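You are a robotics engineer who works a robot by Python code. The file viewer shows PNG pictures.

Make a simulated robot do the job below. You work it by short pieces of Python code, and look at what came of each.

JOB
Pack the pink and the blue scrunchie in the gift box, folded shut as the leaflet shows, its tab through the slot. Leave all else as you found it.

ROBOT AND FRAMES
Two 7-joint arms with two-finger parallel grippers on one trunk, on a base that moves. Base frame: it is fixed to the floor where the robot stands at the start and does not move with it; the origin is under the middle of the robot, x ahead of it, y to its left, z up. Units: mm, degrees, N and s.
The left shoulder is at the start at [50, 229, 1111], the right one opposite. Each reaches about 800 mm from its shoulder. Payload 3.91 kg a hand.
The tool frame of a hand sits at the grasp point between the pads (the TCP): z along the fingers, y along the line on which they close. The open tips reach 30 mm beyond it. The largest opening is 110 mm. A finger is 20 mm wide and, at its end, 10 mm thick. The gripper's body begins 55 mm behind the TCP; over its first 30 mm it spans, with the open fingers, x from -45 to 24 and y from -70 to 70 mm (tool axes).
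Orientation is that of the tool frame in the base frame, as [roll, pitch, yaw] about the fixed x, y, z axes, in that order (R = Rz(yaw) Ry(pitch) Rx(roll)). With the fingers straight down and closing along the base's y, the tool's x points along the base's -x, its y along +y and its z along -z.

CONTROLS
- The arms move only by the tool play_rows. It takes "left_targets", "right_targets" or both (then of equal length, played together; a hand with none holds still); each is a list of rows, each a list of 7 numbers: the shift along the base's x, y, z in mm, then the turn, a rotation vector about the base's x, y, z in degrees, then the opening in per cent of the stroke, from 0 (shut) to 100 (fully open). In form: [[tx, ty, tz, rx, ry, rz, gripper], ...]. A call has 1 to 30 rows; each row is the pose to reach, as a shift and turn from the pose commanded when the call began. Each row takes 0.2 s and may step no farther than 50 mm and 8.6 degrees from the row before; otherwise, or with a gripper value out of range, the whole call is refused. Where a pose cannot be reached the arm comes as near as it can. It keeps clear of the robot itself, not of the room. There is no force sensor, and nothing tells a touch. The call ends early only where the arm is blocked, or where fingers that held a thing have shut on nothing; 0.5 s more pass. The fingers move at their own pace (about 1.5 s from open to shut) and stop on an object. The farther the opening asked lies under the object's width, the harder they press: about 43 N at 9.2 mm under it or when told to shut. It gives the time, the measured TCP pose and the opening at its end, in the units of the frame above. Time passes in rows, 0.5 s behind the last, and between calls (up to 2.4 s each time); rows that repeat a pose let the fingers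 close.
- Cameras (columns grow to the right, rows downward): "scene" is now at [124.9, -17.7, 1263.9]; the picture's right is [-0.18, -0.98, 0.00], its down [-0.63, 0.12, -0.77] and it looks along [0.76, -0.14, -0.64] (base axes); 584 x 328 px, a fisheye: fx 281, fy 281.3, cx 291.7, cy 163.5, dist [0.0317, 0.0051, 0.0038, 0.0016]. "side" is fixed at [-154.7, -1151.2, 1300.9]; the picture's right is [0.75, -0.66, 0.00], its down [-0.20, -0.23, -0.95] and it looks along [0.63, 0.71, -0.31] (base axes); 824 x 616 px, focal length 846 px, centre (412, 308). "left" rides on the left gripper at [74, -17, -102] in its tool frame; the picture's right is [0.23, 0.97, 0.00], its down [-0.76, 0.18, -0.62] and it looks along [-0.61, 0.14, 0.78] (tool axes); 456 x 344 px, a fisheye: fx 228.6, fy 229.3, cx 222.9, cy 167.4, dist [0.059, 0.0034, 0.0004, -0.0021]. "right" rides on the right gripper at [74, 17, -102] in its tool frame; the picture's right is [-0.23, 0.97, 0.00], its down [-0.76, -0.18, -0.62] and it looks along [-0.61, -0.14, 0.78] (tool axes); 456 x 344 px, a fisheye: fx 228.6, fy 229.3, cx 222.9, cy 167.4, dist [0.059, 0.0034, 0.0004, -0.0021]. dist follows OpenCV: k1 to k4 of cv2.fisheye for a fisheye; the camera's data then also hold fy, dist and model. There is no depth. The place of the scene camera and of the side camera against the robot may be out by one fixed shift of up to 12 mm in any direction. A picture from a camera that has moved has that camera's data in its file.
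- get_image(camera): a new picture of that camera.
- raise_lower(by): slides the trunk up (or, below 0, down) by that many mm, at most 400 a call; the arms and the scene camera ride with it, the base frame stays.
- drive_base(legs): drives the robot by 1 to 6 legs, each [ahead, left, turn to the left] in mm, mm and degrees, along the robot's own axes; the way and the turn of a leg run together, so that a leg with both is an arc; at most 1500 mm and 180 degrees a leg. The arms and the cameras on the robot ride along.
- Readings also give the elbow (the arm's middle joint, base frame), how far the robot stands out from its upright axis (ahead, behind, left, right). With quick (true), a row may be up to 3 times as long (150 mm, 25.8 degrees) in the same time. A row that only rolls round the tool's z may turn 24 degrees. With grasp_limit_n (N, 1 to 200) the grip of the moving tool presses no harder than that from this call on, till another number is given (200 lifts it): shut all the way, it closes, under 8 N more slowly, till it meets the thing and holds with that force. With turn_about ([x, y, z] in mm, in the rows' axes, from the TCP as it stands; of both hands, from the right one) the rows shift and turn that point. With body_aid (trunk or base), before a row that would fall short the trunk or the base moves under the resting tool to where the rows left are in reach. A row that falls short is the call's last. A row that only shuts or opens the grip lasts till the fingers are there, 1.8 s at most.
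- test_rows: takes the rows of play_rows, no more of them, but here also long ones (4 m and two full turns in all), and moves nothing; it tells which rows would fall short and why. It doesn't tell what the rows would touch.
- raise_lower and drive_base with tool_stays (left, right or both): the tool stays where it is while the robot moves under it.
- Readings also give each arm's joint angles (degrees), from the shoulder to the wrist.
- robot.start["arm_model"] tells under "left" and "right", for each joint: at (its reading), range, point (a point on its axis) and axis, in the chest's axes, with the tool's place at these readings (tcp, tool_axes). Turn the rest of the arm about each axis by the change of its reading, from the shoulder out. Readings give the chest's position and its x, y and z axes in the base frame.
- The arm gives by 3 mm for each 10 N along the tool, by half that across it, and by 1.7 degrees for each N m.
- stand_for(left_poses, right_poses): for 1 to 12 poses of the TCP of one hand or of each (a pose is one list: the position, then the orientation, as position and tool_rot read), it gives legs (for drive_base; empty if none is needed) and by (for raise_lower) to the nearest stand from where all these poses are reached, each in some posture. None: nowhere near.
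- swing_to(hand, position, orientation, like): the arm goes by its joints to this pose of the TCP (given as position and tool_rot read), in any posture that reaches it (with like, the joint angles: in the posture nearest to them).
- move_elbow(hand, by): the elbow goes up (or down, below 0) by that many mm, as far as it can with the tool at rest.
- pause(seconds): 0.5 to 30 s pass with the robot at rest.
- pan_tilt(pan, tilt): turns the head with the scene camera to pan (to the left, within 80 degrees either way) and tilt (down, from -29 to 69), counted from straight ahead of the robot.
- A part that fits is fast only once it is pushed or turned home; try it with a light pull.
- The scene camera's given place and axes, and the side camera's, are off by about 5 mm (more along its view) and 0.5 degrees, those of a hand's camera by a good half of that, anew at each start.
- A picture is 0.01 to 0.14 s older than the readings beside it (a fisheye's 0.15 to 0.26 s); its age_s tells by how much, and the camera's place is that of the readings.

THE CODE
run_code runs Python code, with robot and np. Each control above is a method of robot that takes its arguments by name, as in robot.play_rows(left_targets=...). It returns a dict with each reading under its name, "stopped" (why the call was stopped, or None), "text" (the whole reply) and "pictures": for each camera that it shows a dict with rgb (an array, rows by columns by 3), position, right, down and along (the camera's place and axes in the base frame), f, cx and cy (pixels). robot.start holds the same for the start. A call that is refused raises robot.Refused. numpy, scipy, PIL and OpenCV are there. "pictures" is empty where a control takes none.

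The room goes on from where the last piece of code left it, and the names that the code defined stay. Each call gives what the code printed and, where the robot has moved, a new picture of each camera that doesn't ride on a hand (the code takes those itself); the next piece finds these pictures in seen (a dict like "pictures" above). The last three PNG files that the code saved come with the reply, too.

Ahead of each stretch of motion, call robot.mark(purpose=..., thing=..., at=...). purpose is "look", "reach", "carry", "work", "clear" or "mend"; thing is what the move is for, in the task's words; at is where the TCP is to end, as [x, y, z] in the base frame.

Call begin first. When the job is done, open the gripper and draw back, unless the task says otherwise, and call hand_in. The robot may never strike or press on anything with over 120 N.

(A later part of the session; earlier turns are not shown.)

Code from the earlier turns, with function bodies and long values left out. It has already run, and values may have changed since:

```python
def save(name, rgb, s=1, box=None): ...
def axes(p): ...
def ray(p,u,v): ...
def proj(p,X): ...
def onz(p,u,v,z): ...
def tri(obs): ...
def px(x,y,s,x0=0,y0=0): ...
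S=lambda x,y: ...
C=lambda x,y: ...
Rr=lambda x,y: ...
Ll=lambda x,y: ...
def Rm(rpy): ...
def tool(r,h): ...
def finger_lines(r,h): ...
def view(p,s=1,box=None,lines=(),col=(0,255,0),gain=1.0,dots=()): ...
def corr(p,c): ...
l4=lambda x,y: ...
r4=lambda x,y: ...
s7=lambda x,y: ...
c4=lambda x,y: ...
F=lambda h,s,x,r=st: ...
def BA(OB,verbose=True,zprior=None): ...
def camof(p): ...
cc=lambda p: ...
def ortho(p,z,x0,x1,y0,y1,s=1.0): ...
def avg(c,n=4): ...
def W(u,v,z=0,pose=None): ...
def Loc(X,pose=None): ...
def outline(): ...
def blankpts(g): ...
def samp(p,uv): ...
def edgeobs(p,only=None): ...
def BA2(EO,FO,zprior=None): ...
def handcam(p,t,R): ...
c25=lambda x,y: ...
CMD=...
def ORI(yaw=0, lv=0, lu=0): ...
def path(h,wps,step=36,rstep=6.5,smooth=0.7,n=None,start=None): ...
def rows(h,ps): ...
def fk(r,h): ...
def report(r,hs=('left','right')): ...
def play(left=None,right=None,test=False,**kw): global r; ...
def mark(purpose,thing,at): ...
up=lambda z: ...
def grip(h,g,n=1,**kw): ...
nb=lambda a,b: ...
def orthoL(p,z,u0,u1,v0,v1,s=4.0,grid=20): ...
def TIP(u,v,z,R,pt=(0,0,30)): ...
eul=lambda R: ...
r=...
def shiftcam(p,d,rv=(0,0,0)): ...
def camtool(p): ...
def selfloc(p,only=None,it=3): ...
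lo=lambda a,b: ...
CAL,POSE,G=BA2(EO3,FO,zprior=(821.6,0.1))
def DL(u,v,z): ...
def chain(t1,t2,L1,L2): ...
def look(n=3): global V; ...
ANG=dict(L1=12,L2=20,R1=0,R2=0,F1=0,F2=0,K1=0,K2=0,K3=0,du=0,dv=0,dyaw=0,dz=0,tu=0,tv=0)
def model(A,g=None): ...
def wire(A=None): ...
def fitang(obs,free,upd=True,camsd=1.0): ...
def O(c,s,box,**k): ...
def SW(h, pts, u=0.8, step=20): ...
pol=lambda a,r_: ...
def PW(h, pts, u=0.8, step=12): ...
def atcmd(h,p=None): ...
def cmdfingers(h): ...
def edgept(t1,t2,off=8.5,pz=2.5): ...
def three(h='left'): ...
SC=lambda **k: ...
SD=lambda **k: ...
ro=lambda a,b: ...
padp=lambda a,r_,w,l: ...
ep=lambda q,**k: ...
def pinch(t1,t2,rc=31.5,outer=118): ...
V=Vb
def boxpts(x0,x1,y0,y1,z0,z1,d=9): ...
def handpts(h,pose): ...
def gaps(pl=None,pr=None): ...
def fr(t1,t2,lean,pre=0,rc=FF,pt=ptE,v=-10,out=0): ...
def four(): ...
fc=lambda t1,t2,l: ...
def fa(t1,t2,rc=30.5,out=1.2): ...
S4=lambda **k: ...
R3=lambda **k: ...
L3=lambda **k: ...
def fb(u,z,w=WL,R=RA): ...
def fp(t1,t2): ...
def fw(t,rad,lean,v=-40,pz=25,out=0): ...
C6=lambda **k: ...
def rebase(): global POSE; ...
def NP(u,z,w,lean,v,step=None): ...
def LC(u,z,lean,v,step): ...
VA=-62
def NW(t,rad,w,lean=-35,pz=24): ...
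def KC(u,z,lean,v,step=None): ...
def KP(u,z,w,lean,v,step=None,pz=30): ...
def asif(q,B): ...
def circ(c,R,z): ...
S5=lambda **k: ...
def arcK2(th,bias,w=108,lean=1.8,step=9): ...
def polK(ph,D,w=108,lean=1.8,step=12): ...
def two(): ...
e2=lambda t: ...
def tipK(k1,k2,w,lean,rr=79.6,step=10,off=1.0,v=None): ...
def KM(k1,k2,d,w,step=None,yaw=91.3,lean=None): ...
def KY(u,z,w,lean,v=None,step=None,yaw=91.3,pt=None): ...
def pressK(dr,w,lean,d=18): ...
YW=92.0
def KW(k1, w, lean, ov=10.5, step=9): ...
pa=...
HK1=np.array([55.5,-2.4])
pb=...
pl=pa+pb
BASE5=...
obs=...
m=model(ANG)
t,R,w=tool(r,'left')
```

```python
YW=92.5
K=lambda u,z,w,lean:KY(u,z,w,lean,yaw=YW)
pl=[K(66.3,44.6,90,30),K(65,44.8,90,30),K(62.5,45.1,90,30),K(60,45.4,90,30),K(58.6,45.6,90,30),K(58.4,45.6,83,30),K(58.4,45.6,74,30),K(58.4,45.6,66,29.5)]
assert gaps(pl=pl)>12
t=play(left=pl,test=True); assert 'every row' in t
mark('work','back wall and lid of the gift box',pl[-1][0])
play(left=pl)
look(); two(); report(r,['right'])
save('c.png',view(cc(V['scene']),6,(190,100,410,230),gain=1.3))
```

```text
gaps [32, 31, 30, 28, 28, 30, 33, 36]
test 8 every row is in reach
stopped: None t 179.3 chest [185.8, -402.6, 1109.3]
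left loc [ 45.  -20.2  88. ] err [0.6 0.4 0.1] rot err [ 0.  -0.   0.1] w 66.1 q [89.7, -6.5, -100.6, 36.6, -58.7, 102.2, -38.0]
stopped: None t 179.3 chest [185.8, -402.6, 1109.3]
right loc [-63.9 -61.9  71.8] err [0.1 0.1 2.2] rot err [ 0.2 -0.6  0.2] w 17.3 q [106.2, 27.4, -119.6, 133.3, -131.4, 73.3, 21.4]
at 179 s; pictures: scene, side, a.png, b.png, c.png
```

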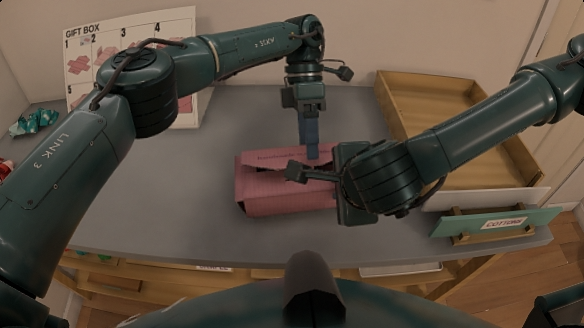

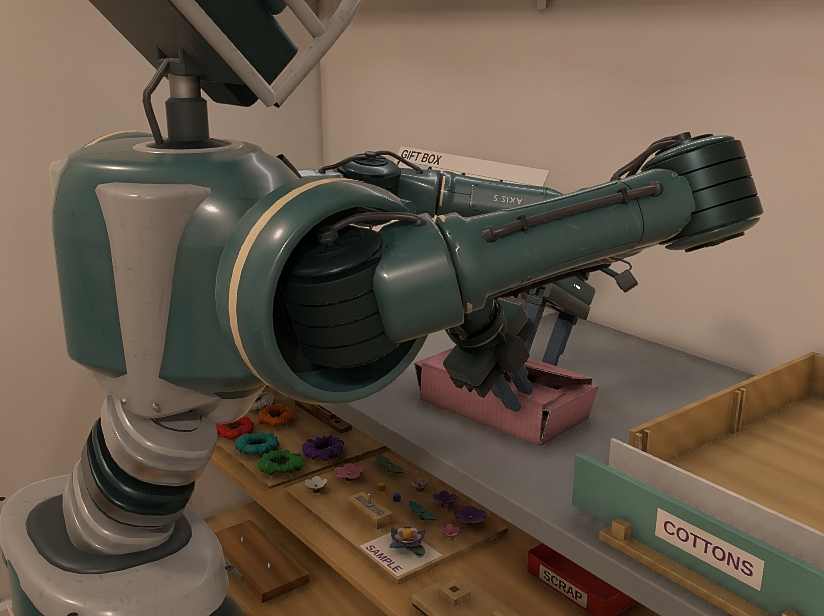

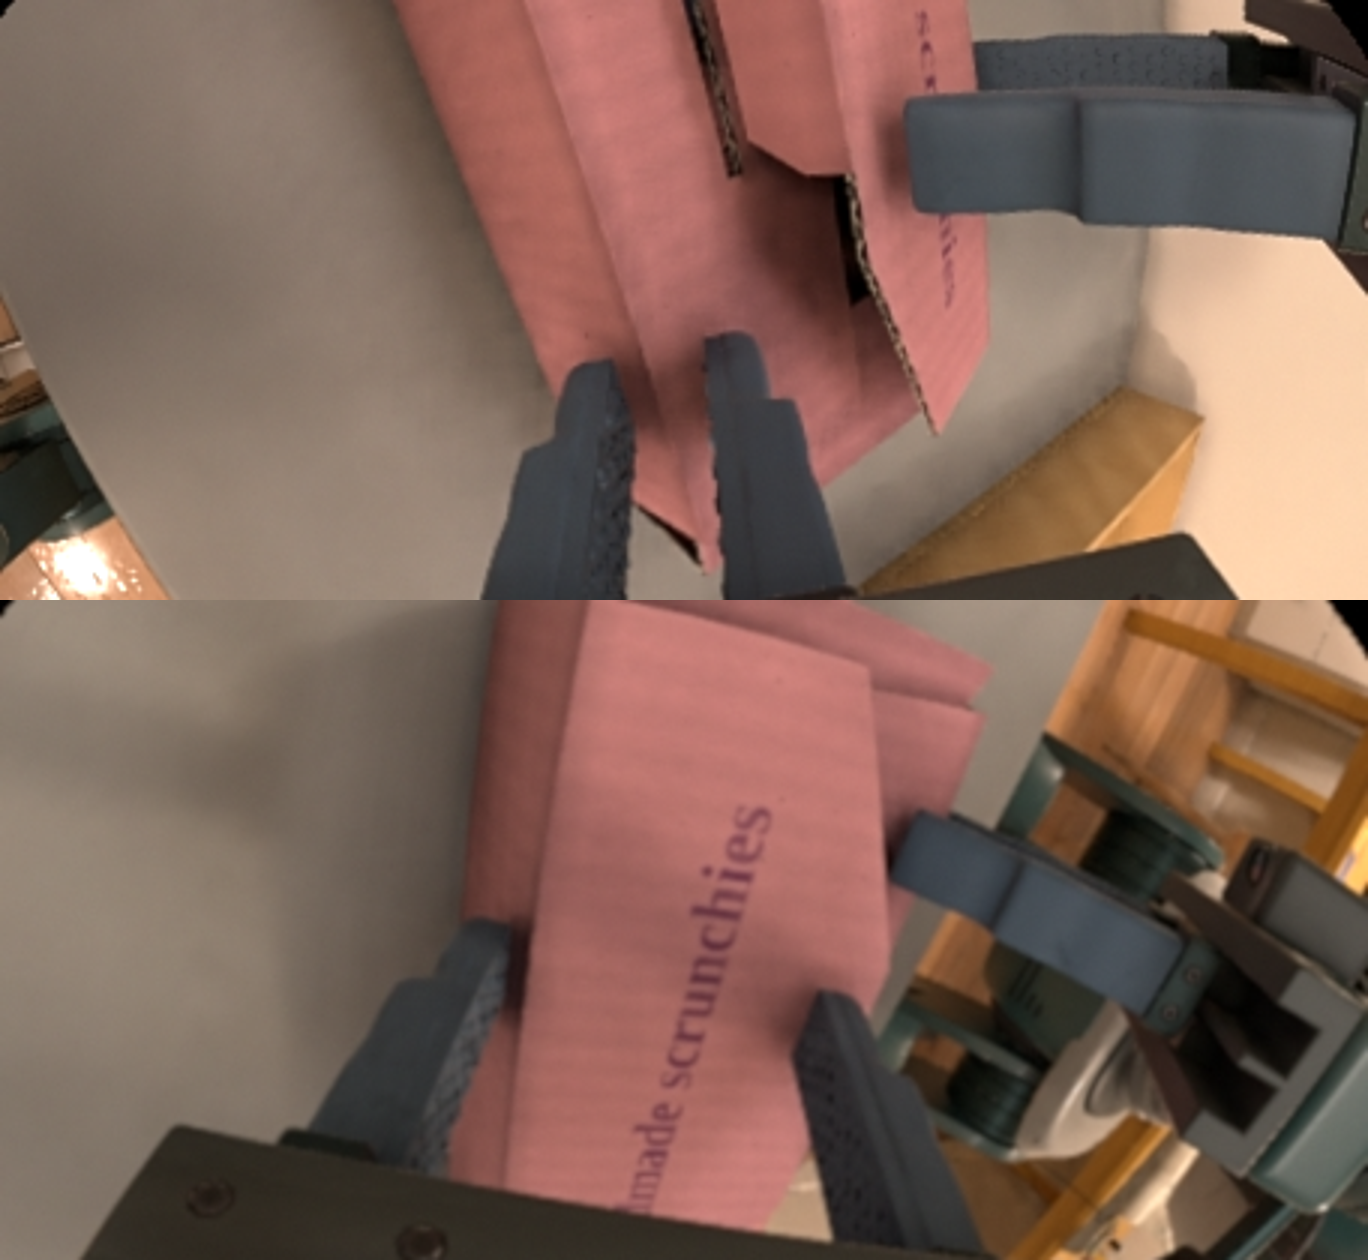

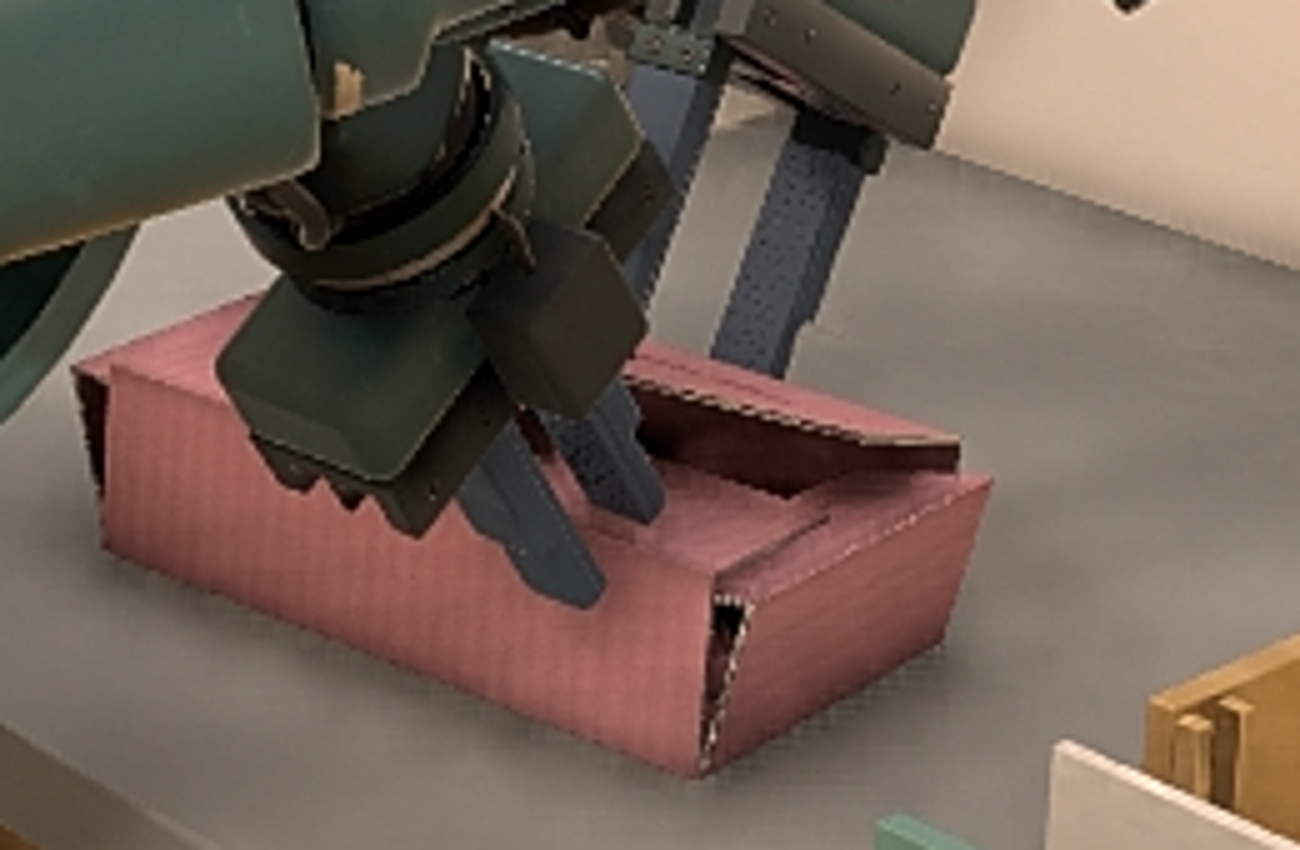

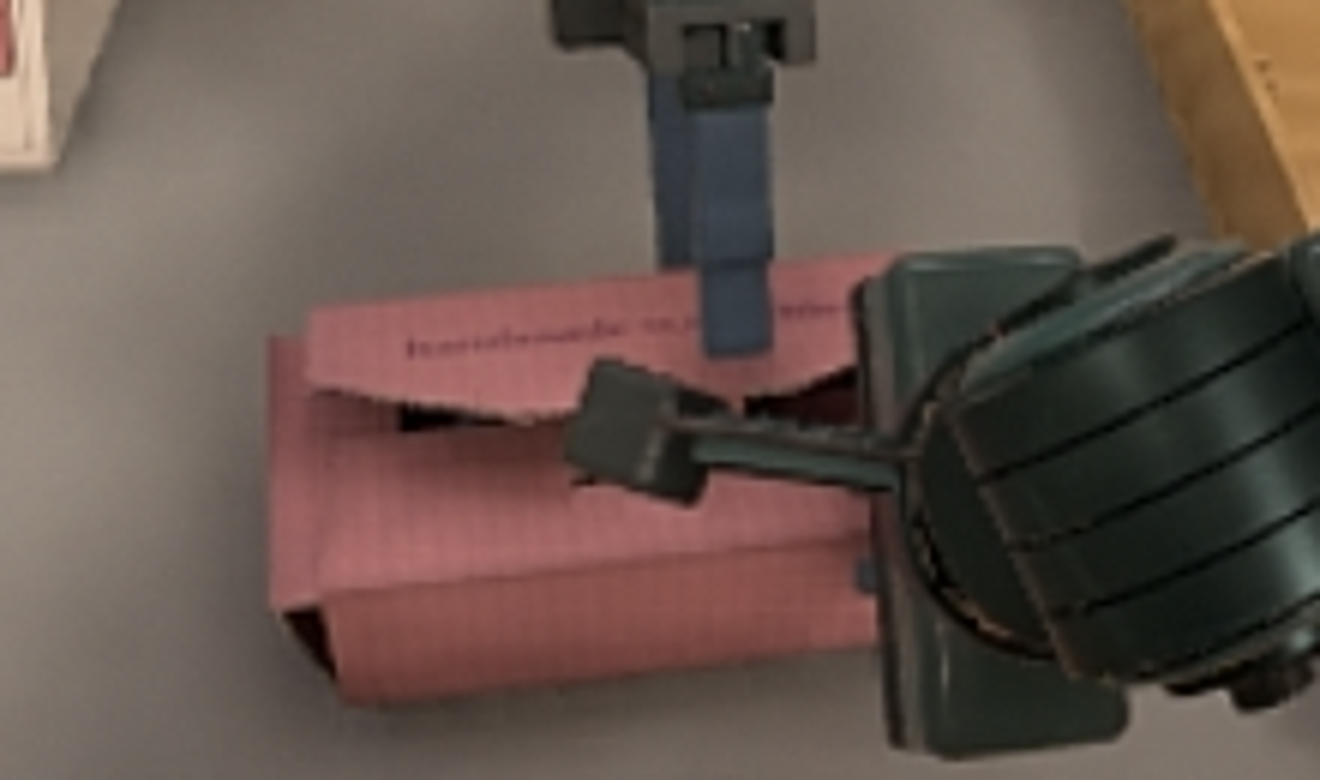

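```python
ANG.update(K1=85,K2=81,K3=87)
BASE5=dict(B_nL=(104,547),B_nR=(699,779),F1L=(111,367),F1R=(713,576),F2R=(830,518),R1n=(752,601),R1f=(994,476),B_fR=(944,637),L1n=(73,366))
obs=S5(**BASE5,K1R=(960,440),K2R=(868,441))\
 +R3(SR=(735,177),T1R=(749,140),T0R=(844,173),K2R=(937,433),K1R=(988,343))\
 +L3(K2R=(869,66),K3R=(888,370),F1R=(984,114),R1n=(994,69))\
 +O('scene',6,(190,100),K1L=(311,311),K2L=(306,386),B_nL=(341,703),F1L=(318,594),L1n=(271,610),L1f=(269,338))
fitang(obs,['L1','R1','F1','F2','K1','K2','K3','du','dv','dyaw','dz'])
m=model(ANG); print({k:np.round(Loc((m[k+'L']+m[k+'R'])/2),1) for k in('C_f','F2','F1','T0','K1','S','T1')})
t,R,w=tool(r,'left'); print(Loc(t+R@[0,-w/2-.7,30]),Loc(t+R@[0,w/2+.7,30]), Loc(cc(V['right'])['position']))
save('a.png',view(cc(V['right']),12,(215,0,315,75),gain=1.3))
save('b.png',view(cc(V['side']),16,(485,350,545,400),gain=1.8))
```

```text
{'L1': 74.3, 'R1': 76.4, 'F1': 92.9, 'F2': 91.8, 'K1': 89.8, 'K2': 74.3, 'K3': 89.3, 'du': -0.4, 'dv': 2.0, 'dyaw': 2.6, 'dz': -2.0} res px [0.8 0.3 0.5 0.3 0.4 0.8 0.3 1.2 0.1 0.6 1.  0.1 0.9 1.4 0.6 0.5 0.7 0.6 0.3 0.2 0.6 0.3 0.3 0.2 0.2 0.4] cam [ 0.2 -0.2 -0.4 -0.1 -0.5  0.5 -0.1  0.7 -0.2  0.1  0.1  0.1]
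{'C_f': array([55.6,  4.5, -2. ]), 'F2': array([ 6.2,  2.3, 47.6]), 'F1': array([-53.6,  -0.5,  52.5]), 'T0': array([-20.8,   1. ,  78.6]), 'K1': array([55.8,  4.6, 56.6]), 'S': array([-22.3,   1. ,  49.9]), 'T1': array([-26. ,   0.8,  61.4])}
[ 59.6 -19.6  45.3] [  0.9 -22.2  78.5] [-107.3    5.9  160.6]
at 179 s; pictures: a.png, b.png
```

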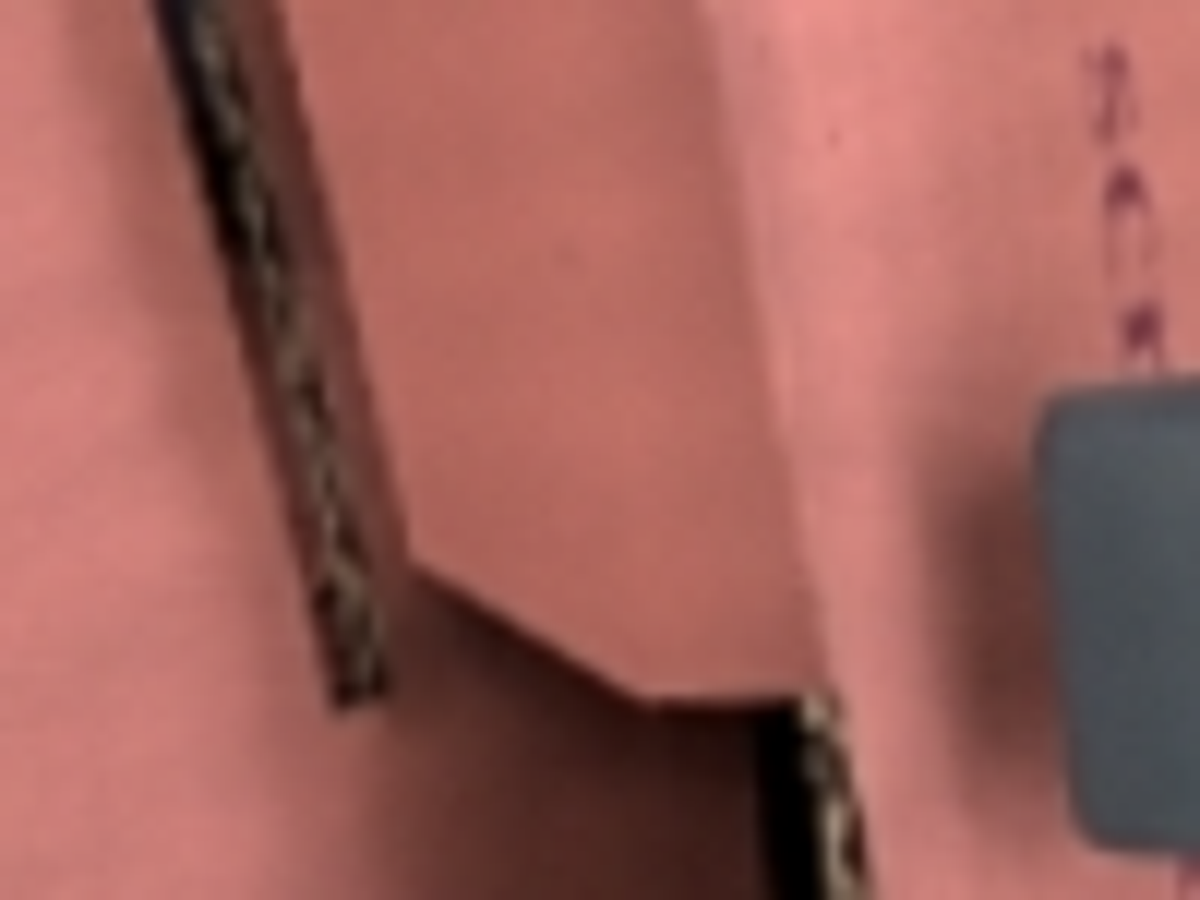

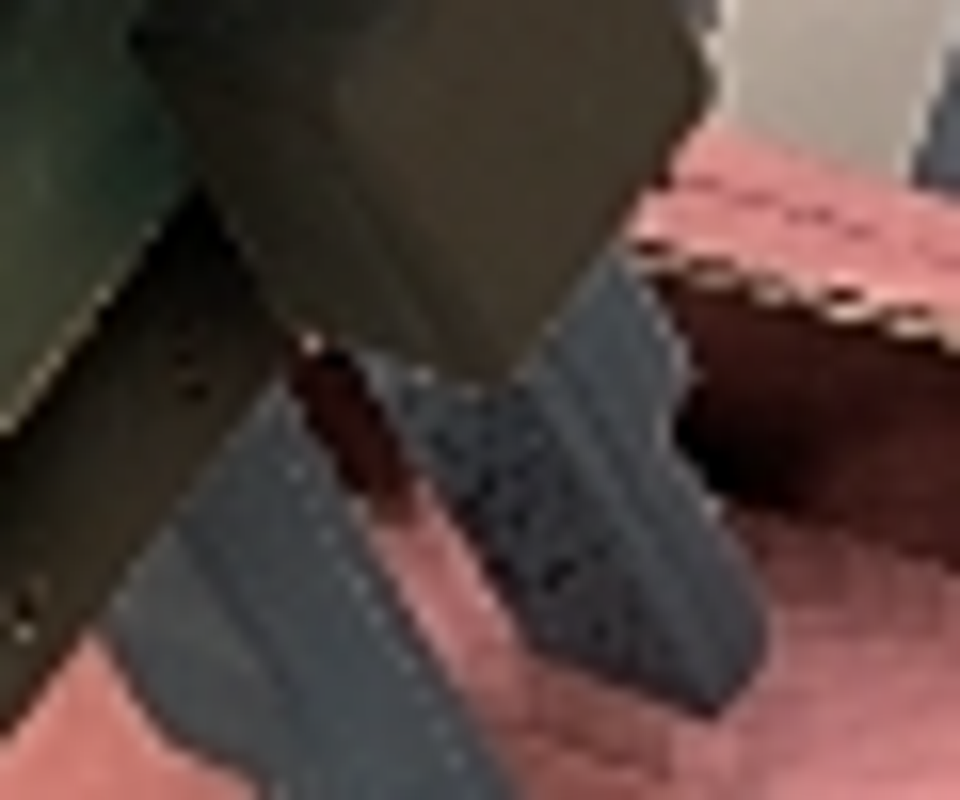

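```python
pl=[K(59.2,45.6,66,27.5),K(60.2,45.6,66,24.5),K(60.8,45.6,66,21.5),K(60.8,45.6,66,19.5),K(60.8,45.6,66,18.3)]
assert gaps(pl=pl)>12
mark('work','tab into the slot',pl[-1][0])
play(left=pl)
look(); two(); report(r,['right'])
save('c.png',np.hstack([view(cc(V['right']),10,(215,0,305,75),gain=1.3),view(cc(V['side']),15,(495,350,530,400),gain=1.8)]))
```

```text
gaps [34, 32, 29, 27, 26]
stopped: None t 180.5 chest [185.8, -402.6, 1109.3]
left loc [ 38.8 -19.8  84.3] err [-0.1  1.2 -0.1] rot err [-0.1 -0.   0.1] w 66.1 q [93.4, 0.5, -102.2, 55.9, -64.2, 90.4, -28.6]
stopped: None t 180.5 chest [185.8, -402.6, 1109.3]
right loc [-63.9 -62.   71.8] err [0.  0.  2.2] rot err [ 0.2 -0.6  0.2] w 17.3 q [106.2, 27.4, -119.6, 133.3, -131.4, 73.3, 21.4]
at 181 s; pictures: scene, side, a.png, b.png, c.png
```

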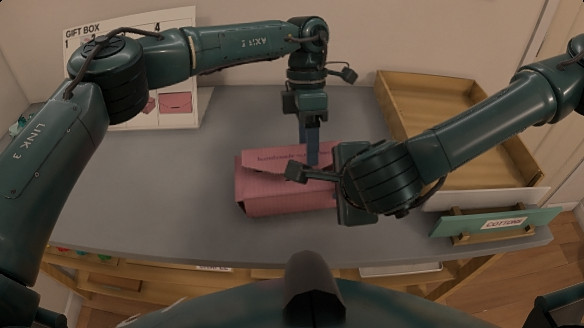

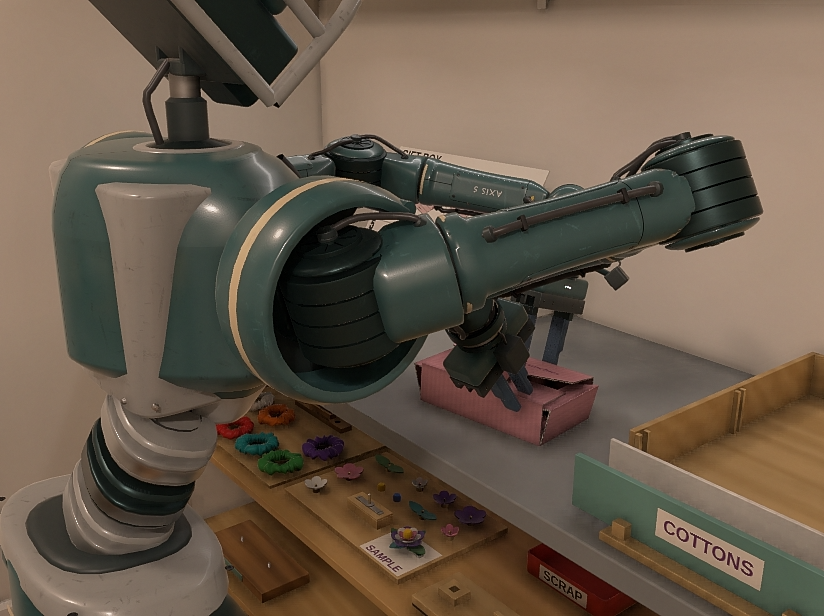

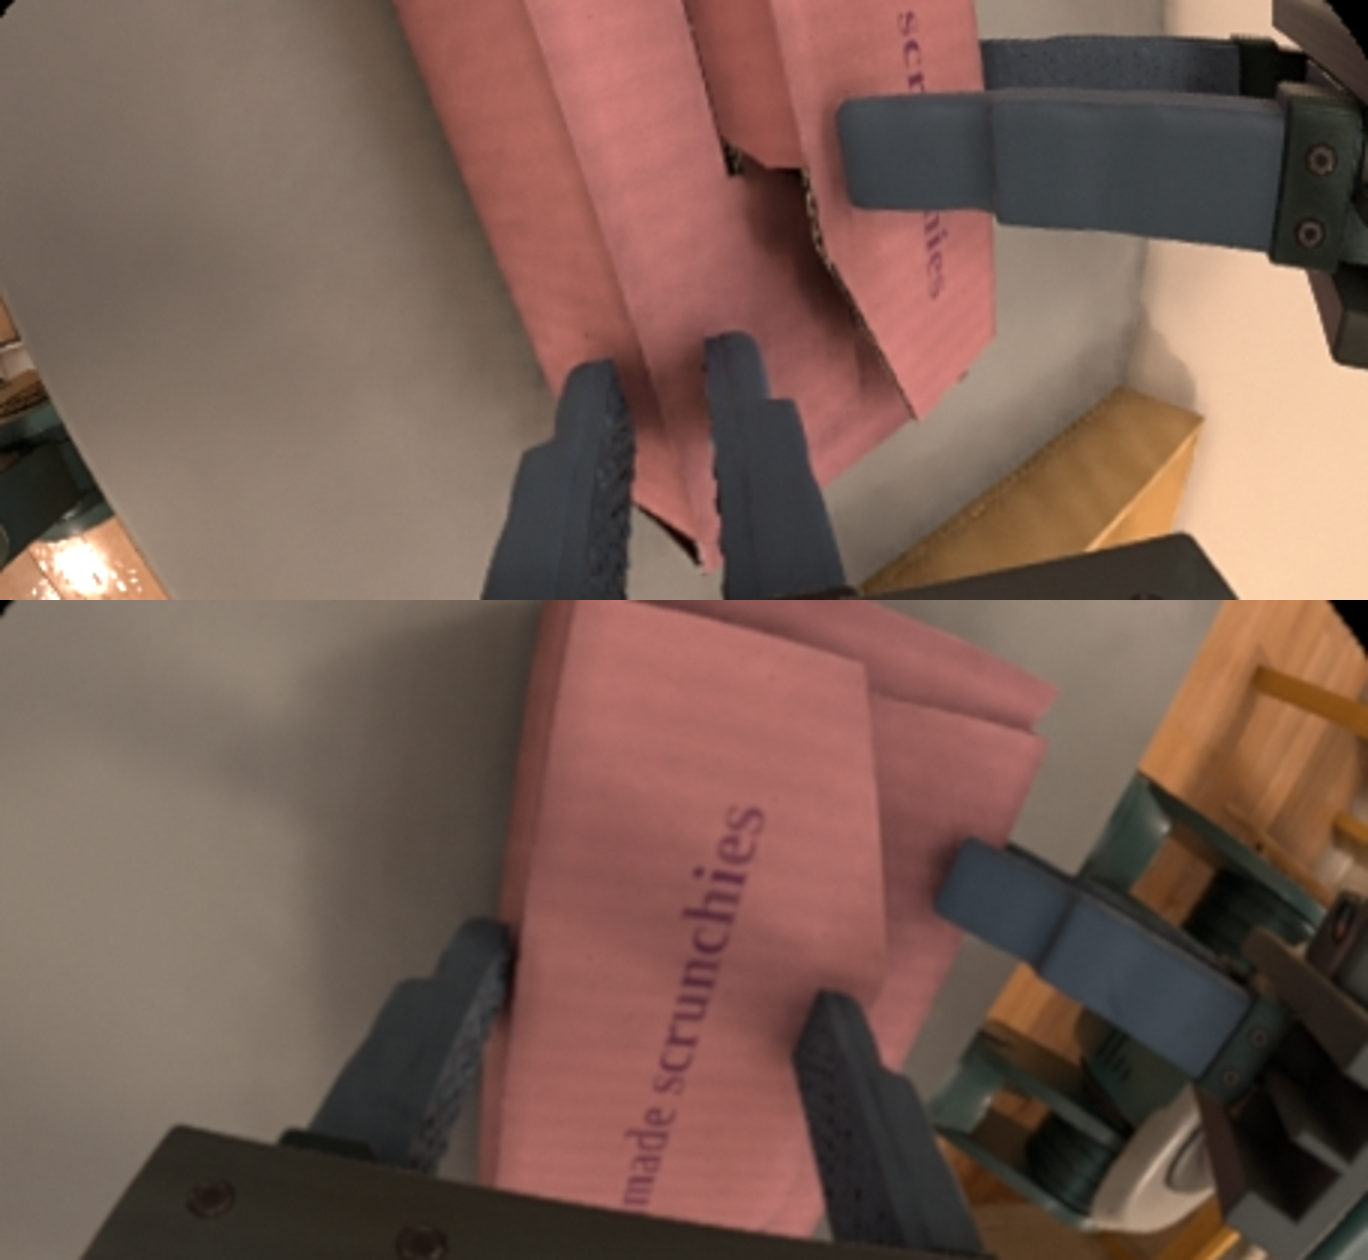

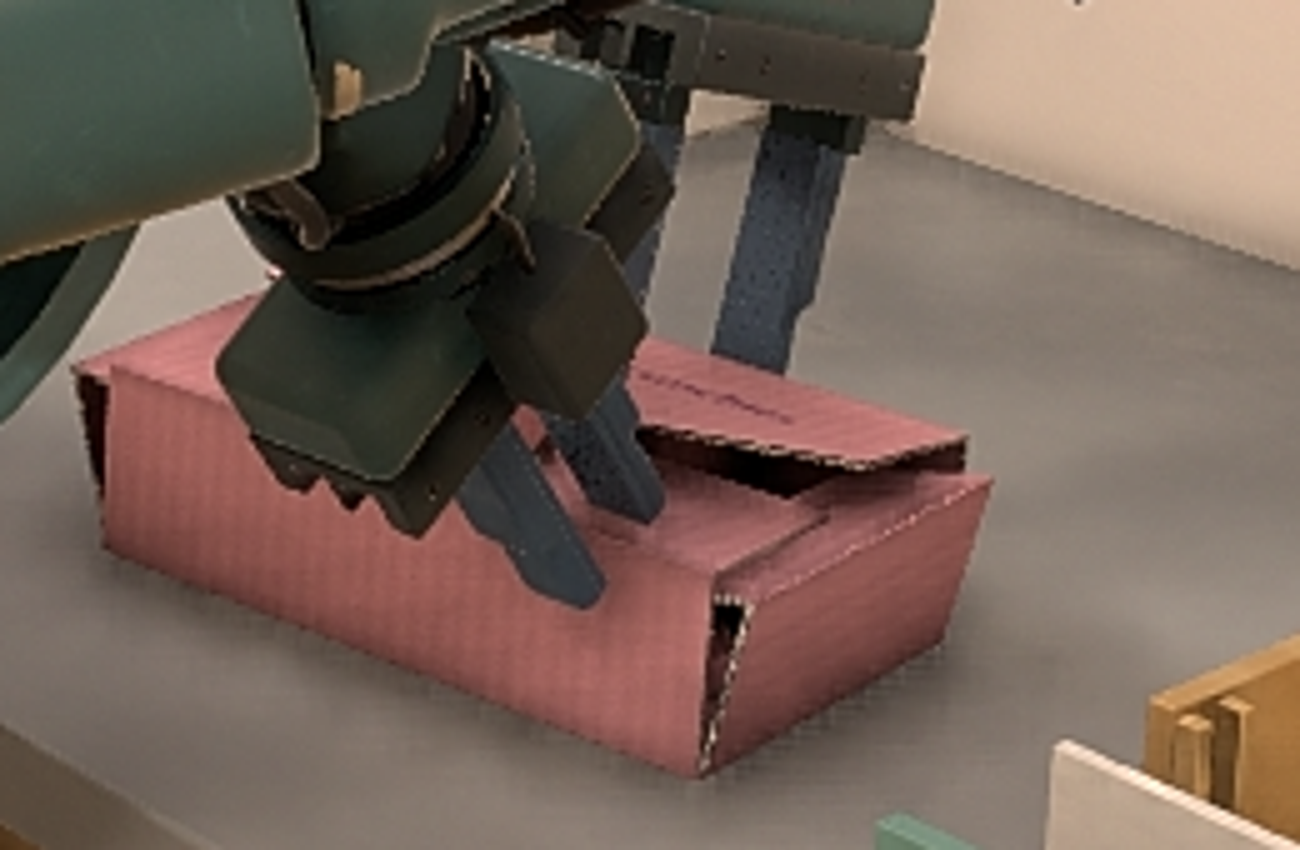

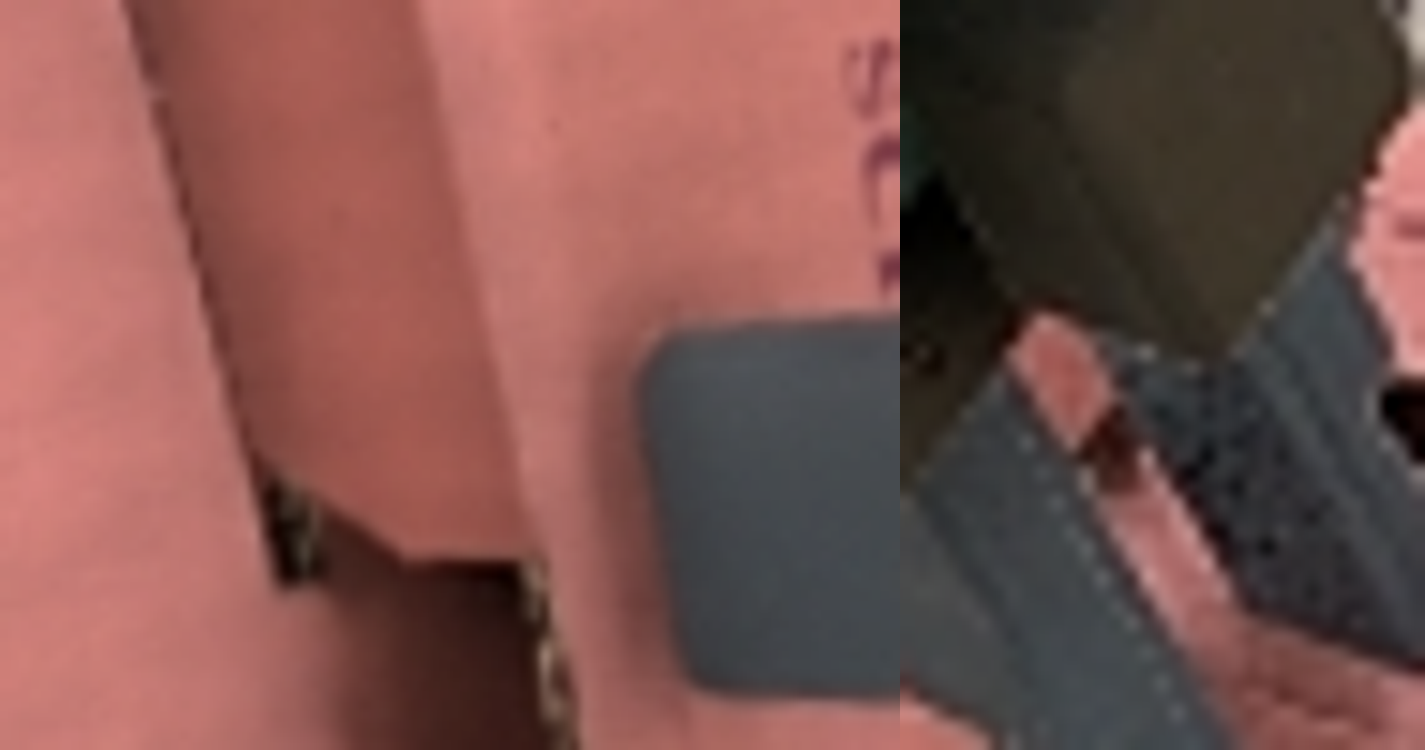

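```python
obs=S5(**BASE5,K1R=(966,438),K2R=(868,464))\
 +R3(SR=(735,177),T1R=(722,136),T0R=(803,167),K2R=(918,418),K1R=(996,335))\
 +L3(K2R=(865,62),K3R=(886,374),F1R=(1048,138),R1n=(1060,90))
fitang(obs,['K1','K2','K3'])
m=model(ANG); print({k:np.round(Loc((m[k+'L']+m[k+'R'])/2),1) for k in('C_f','F2','F1','T0','K1','S','T1')})
t,R,w=tool(r,'left'); print(Loc(t+R@[0,-w/2-.7,30]),Loc(t+R@[0,w/2+.7,30]))
c=cc(V['right'])
print([np.round(Loc(onz(c,*px(*xy,10,215,0),POSE[2]+50)),1) for xy in [(278,588),(328,578),(243,458),(256,453)]])
```

```text
{'K1': 86.6, 'K2': 85.7, 'K3': 88.7} res px [0.8 0.3 0.5 0.3 0.3 0.8 0.3 1.2 0.2 0.8 0.6 0.4 1.6 0.9 0.4 1.1 2.1 0.4 0.2 0.4] cam [ 0.2 -0.3 -0.4 -0.6 -0.6  0.6  0.9  0.5 -0. ]
{'C_f': array([55.6,  4.5, -2. ]), 'F2': array([ 6.2,  2.3, 47.6]), 'F1': array([-53.6,  -0.5,  52.5]), 'T0': array([-20. ,   1.1,  67.2]), 'K1': array([59.1,  4.7, 56.5]), 'S': array([-22.3,   1. ,  49.9]), 'T1': array([-22.7,   1. ,  49.4])}
[ 61.4 -18.8  45.2] [ -2.6 -21.7  66.4]
[array([-22.8, -24. ,  50. ]), array([-18.9, -24.5,  50. ]), array([-23.3, -15.9,  50. ]), array([-22.3, -15.9,  50. ])]
at 181 s; pictures: none, as the robot has not moved
```

```python
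pl=[K(60.7,45.6,66,16.3),K(60.3,45.6,66,14),K(59.8,45.6,66,11.5),K(59.3,45.6,66,9),K(58.9,45.6,66,7),K(58.7,45.6,66,5.8)]
assert gaps(pl=pl)>10
mark('work','tab into the slot',pl[-1][0])
play(left=pl)
look(); two(); report(r,['right'])
save('c.png',np.hstack([view(cc(V['right']),10,(215,0,305,75),gain=1.3),view(cc(V['side']),15,(495,350,530,400),gain=1.8)]))
```

```text
gaps [24, 22, 21, 20, 19, 19]
stopped: None t 182.2 chest [185.7, -402.5, 1109.7]
left loc [ 28.8 -21.5  81.5] err [-0.2 -0.2  2.7] rot err [-0.3 -0.   0.3] w 66.0 q [98.5, 4.4, -106.7, 72.1, -71.0, 79.1, -17.8]
stopped: None t 182.2 chest [185.7, -402.5, 1109.7]
right loc [-63.9 -62.   71.7] err [0.  0.  2.1] rot err [ 0.1 -0.6  0.2] w 17.3 q [106.1, 27.4, -119.6, 133.3, -131.5, 73.4, 21.4]
at 182 s; pictures: scene, side, a.png, b.png, c.png
```

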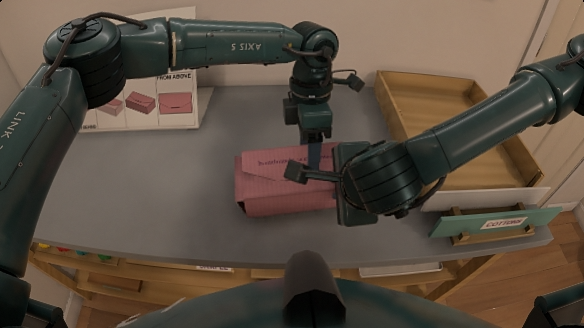

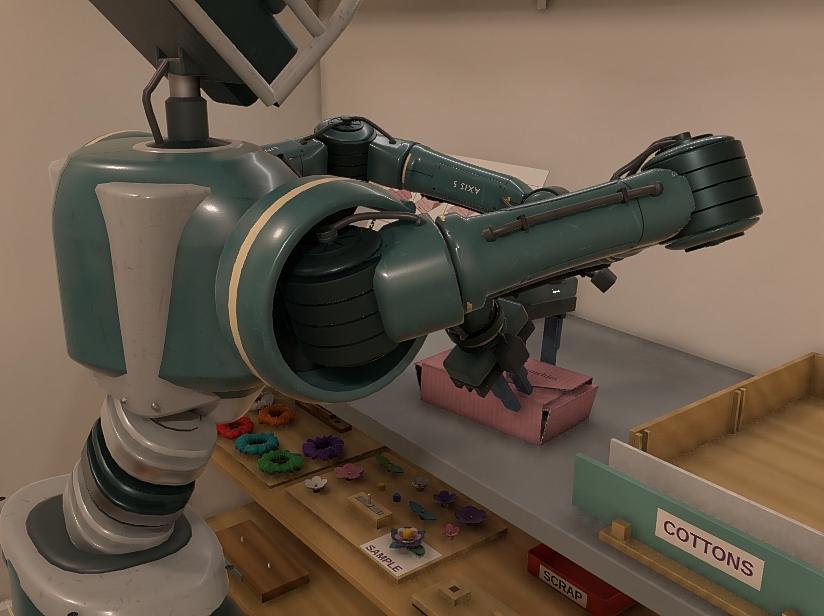

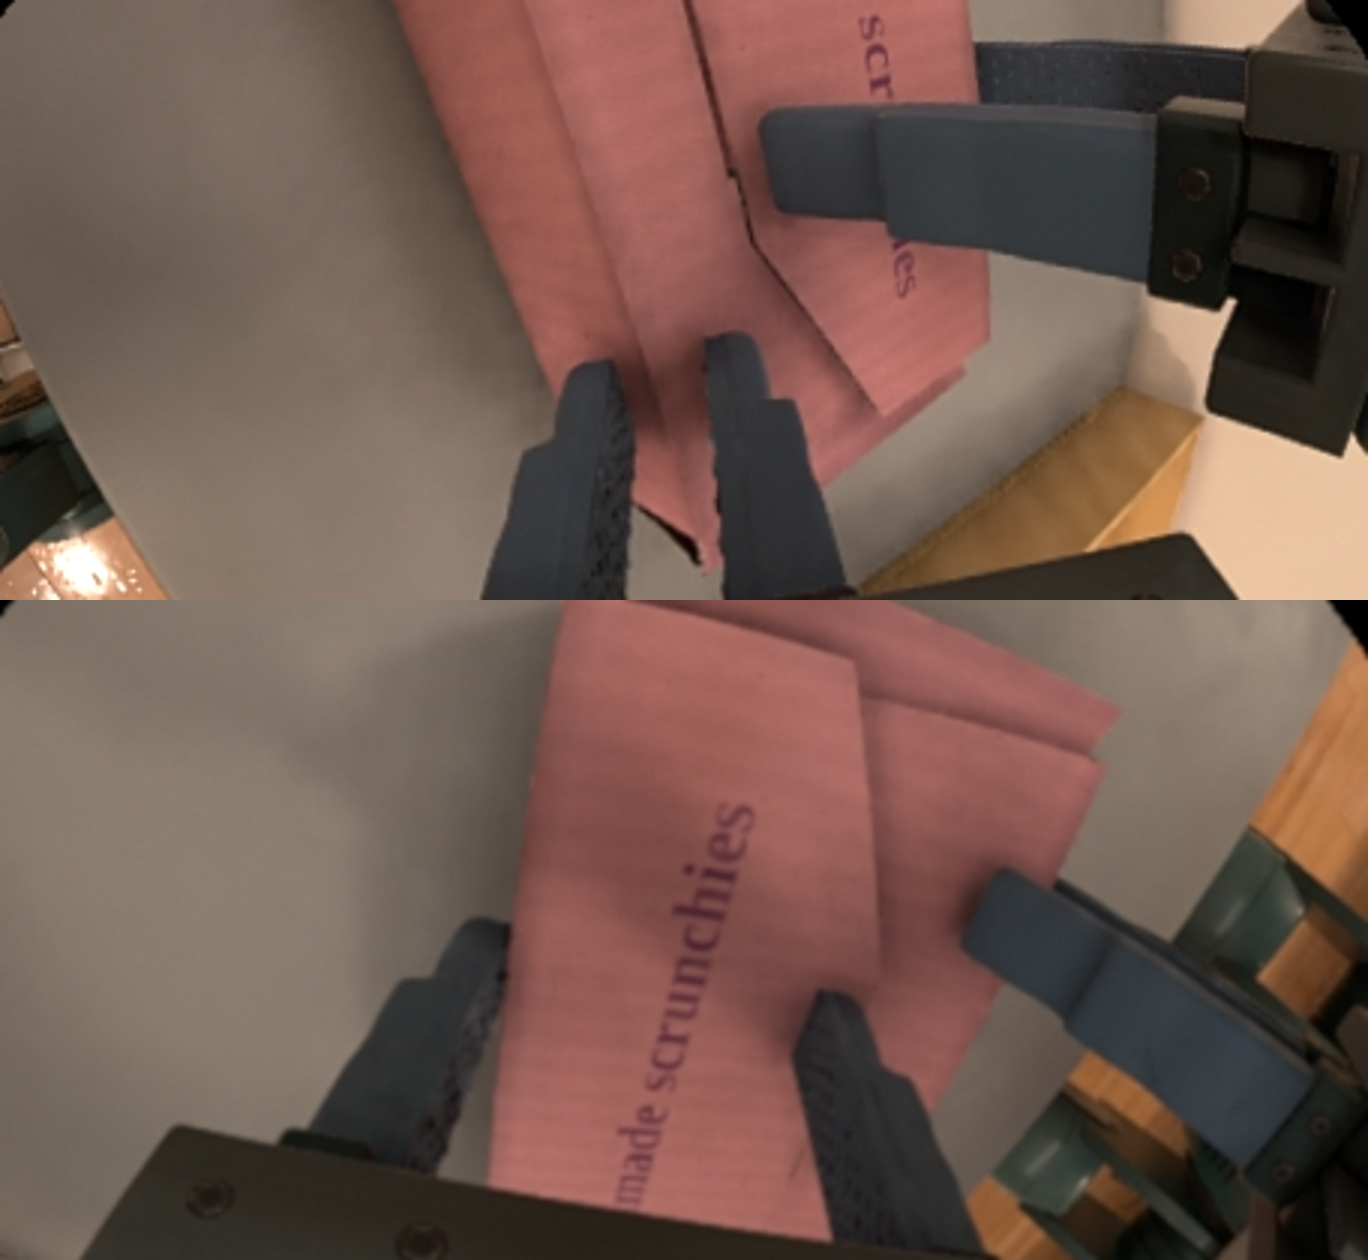

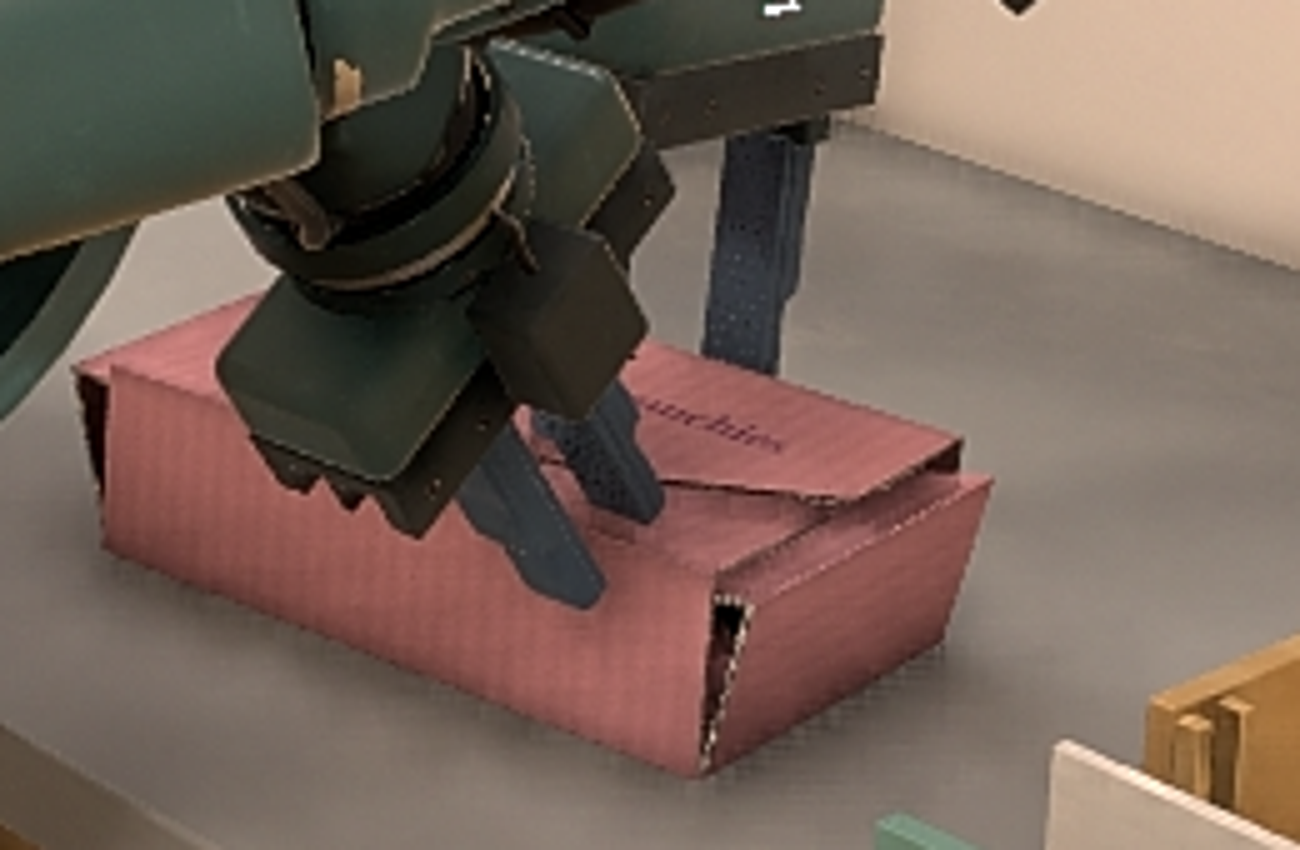

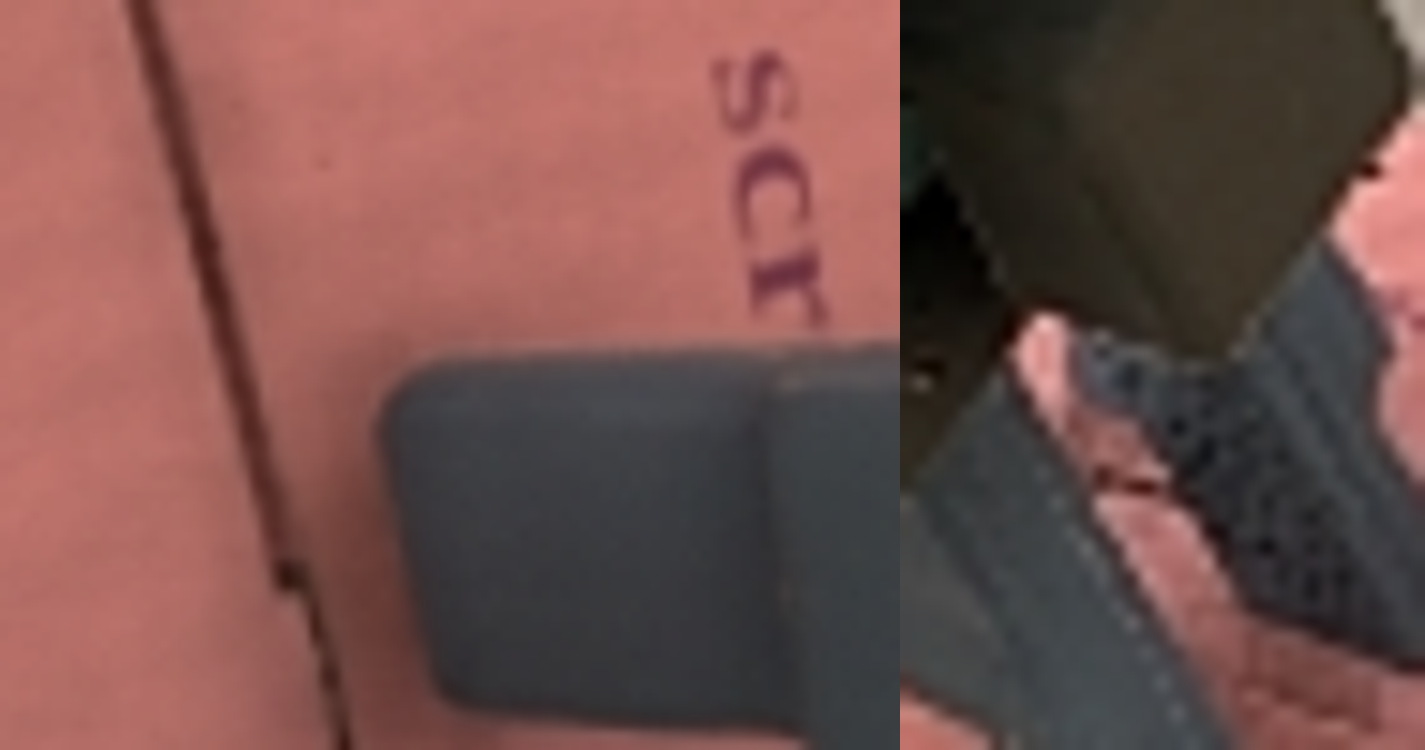

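```python
def KN(u,z,w,lean): return KY(u,z,w,lean,v=-22.9,yaw=YW,pt=(0,w/2,30))
print(Loc(CMD['left'][0]+CMD['left'][1]@[0,33,30]))
pr=[NP(-54,42,16,-35,VA),NP(-55.5,44.5,16,-35,VA),NP(-58,48,16,-35,VA),NP(-61.5,52,16,-35,VA),NP(-65,57,16,-35,VA),NP(-68,61,16,-35,VA-2),NP(-69,64,16,-35,VA-5)]
pl=[KN(-6.9,52.3,70,5.8),KN(-6.7,52.3,74,5.8),KN(-6.5,52.3,78,5.8),KN(-6.5,52.3,82,5.8),KN(-6.5,53,86,5.8),KN(-6.3,54.5,86,5.8),KN(-6,56.5,86,5.8),KN(-5.7,59,86,5.8),KN(-5.4,62,86,5.8),KN(-5,66,86,5.8),KN(-5,71,86,5.8)]
assert gaps(pl=pl,pr=pr)>10
t=play(left=pl,right=pr,test=True); assert 'every row' in t
mark('clear','gift box',pl[-1][0])
play(left=pl,right=pr)
look(); two()
save('c.png',view(cc(V['scene']),6,(190,100,410,230),gain=1.3))
```

```text
[ -6.9 -22.9  52.3]
gaps [20, 21, 23, 26, 29, 33, 36, 36, 36, 36, 35]
test 11 every row is in reach
stopped: None t 185.2 chest [186.2, -402.7, 1109.1]
left loc [ 40.8 -21.3  95.8] err [ 0.  -0.4 -0.7] rot err [ 0.  -0.   0.2] w 85.4 q [99.4, 3.6, -105.7, 68.9, -70.1, 81.6, -20.0]
right loc [-78.2 -66.8  93.2] err [1.5 0.2 0.1] rot err [ 0.   0.  -0.1] w 16.3 q [109.9, 28.9, -118.2, 137.3, -127.2, 74.5, 21.7]
at 185 s; pictures: scene, side, a.png, b.png, c.png
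```

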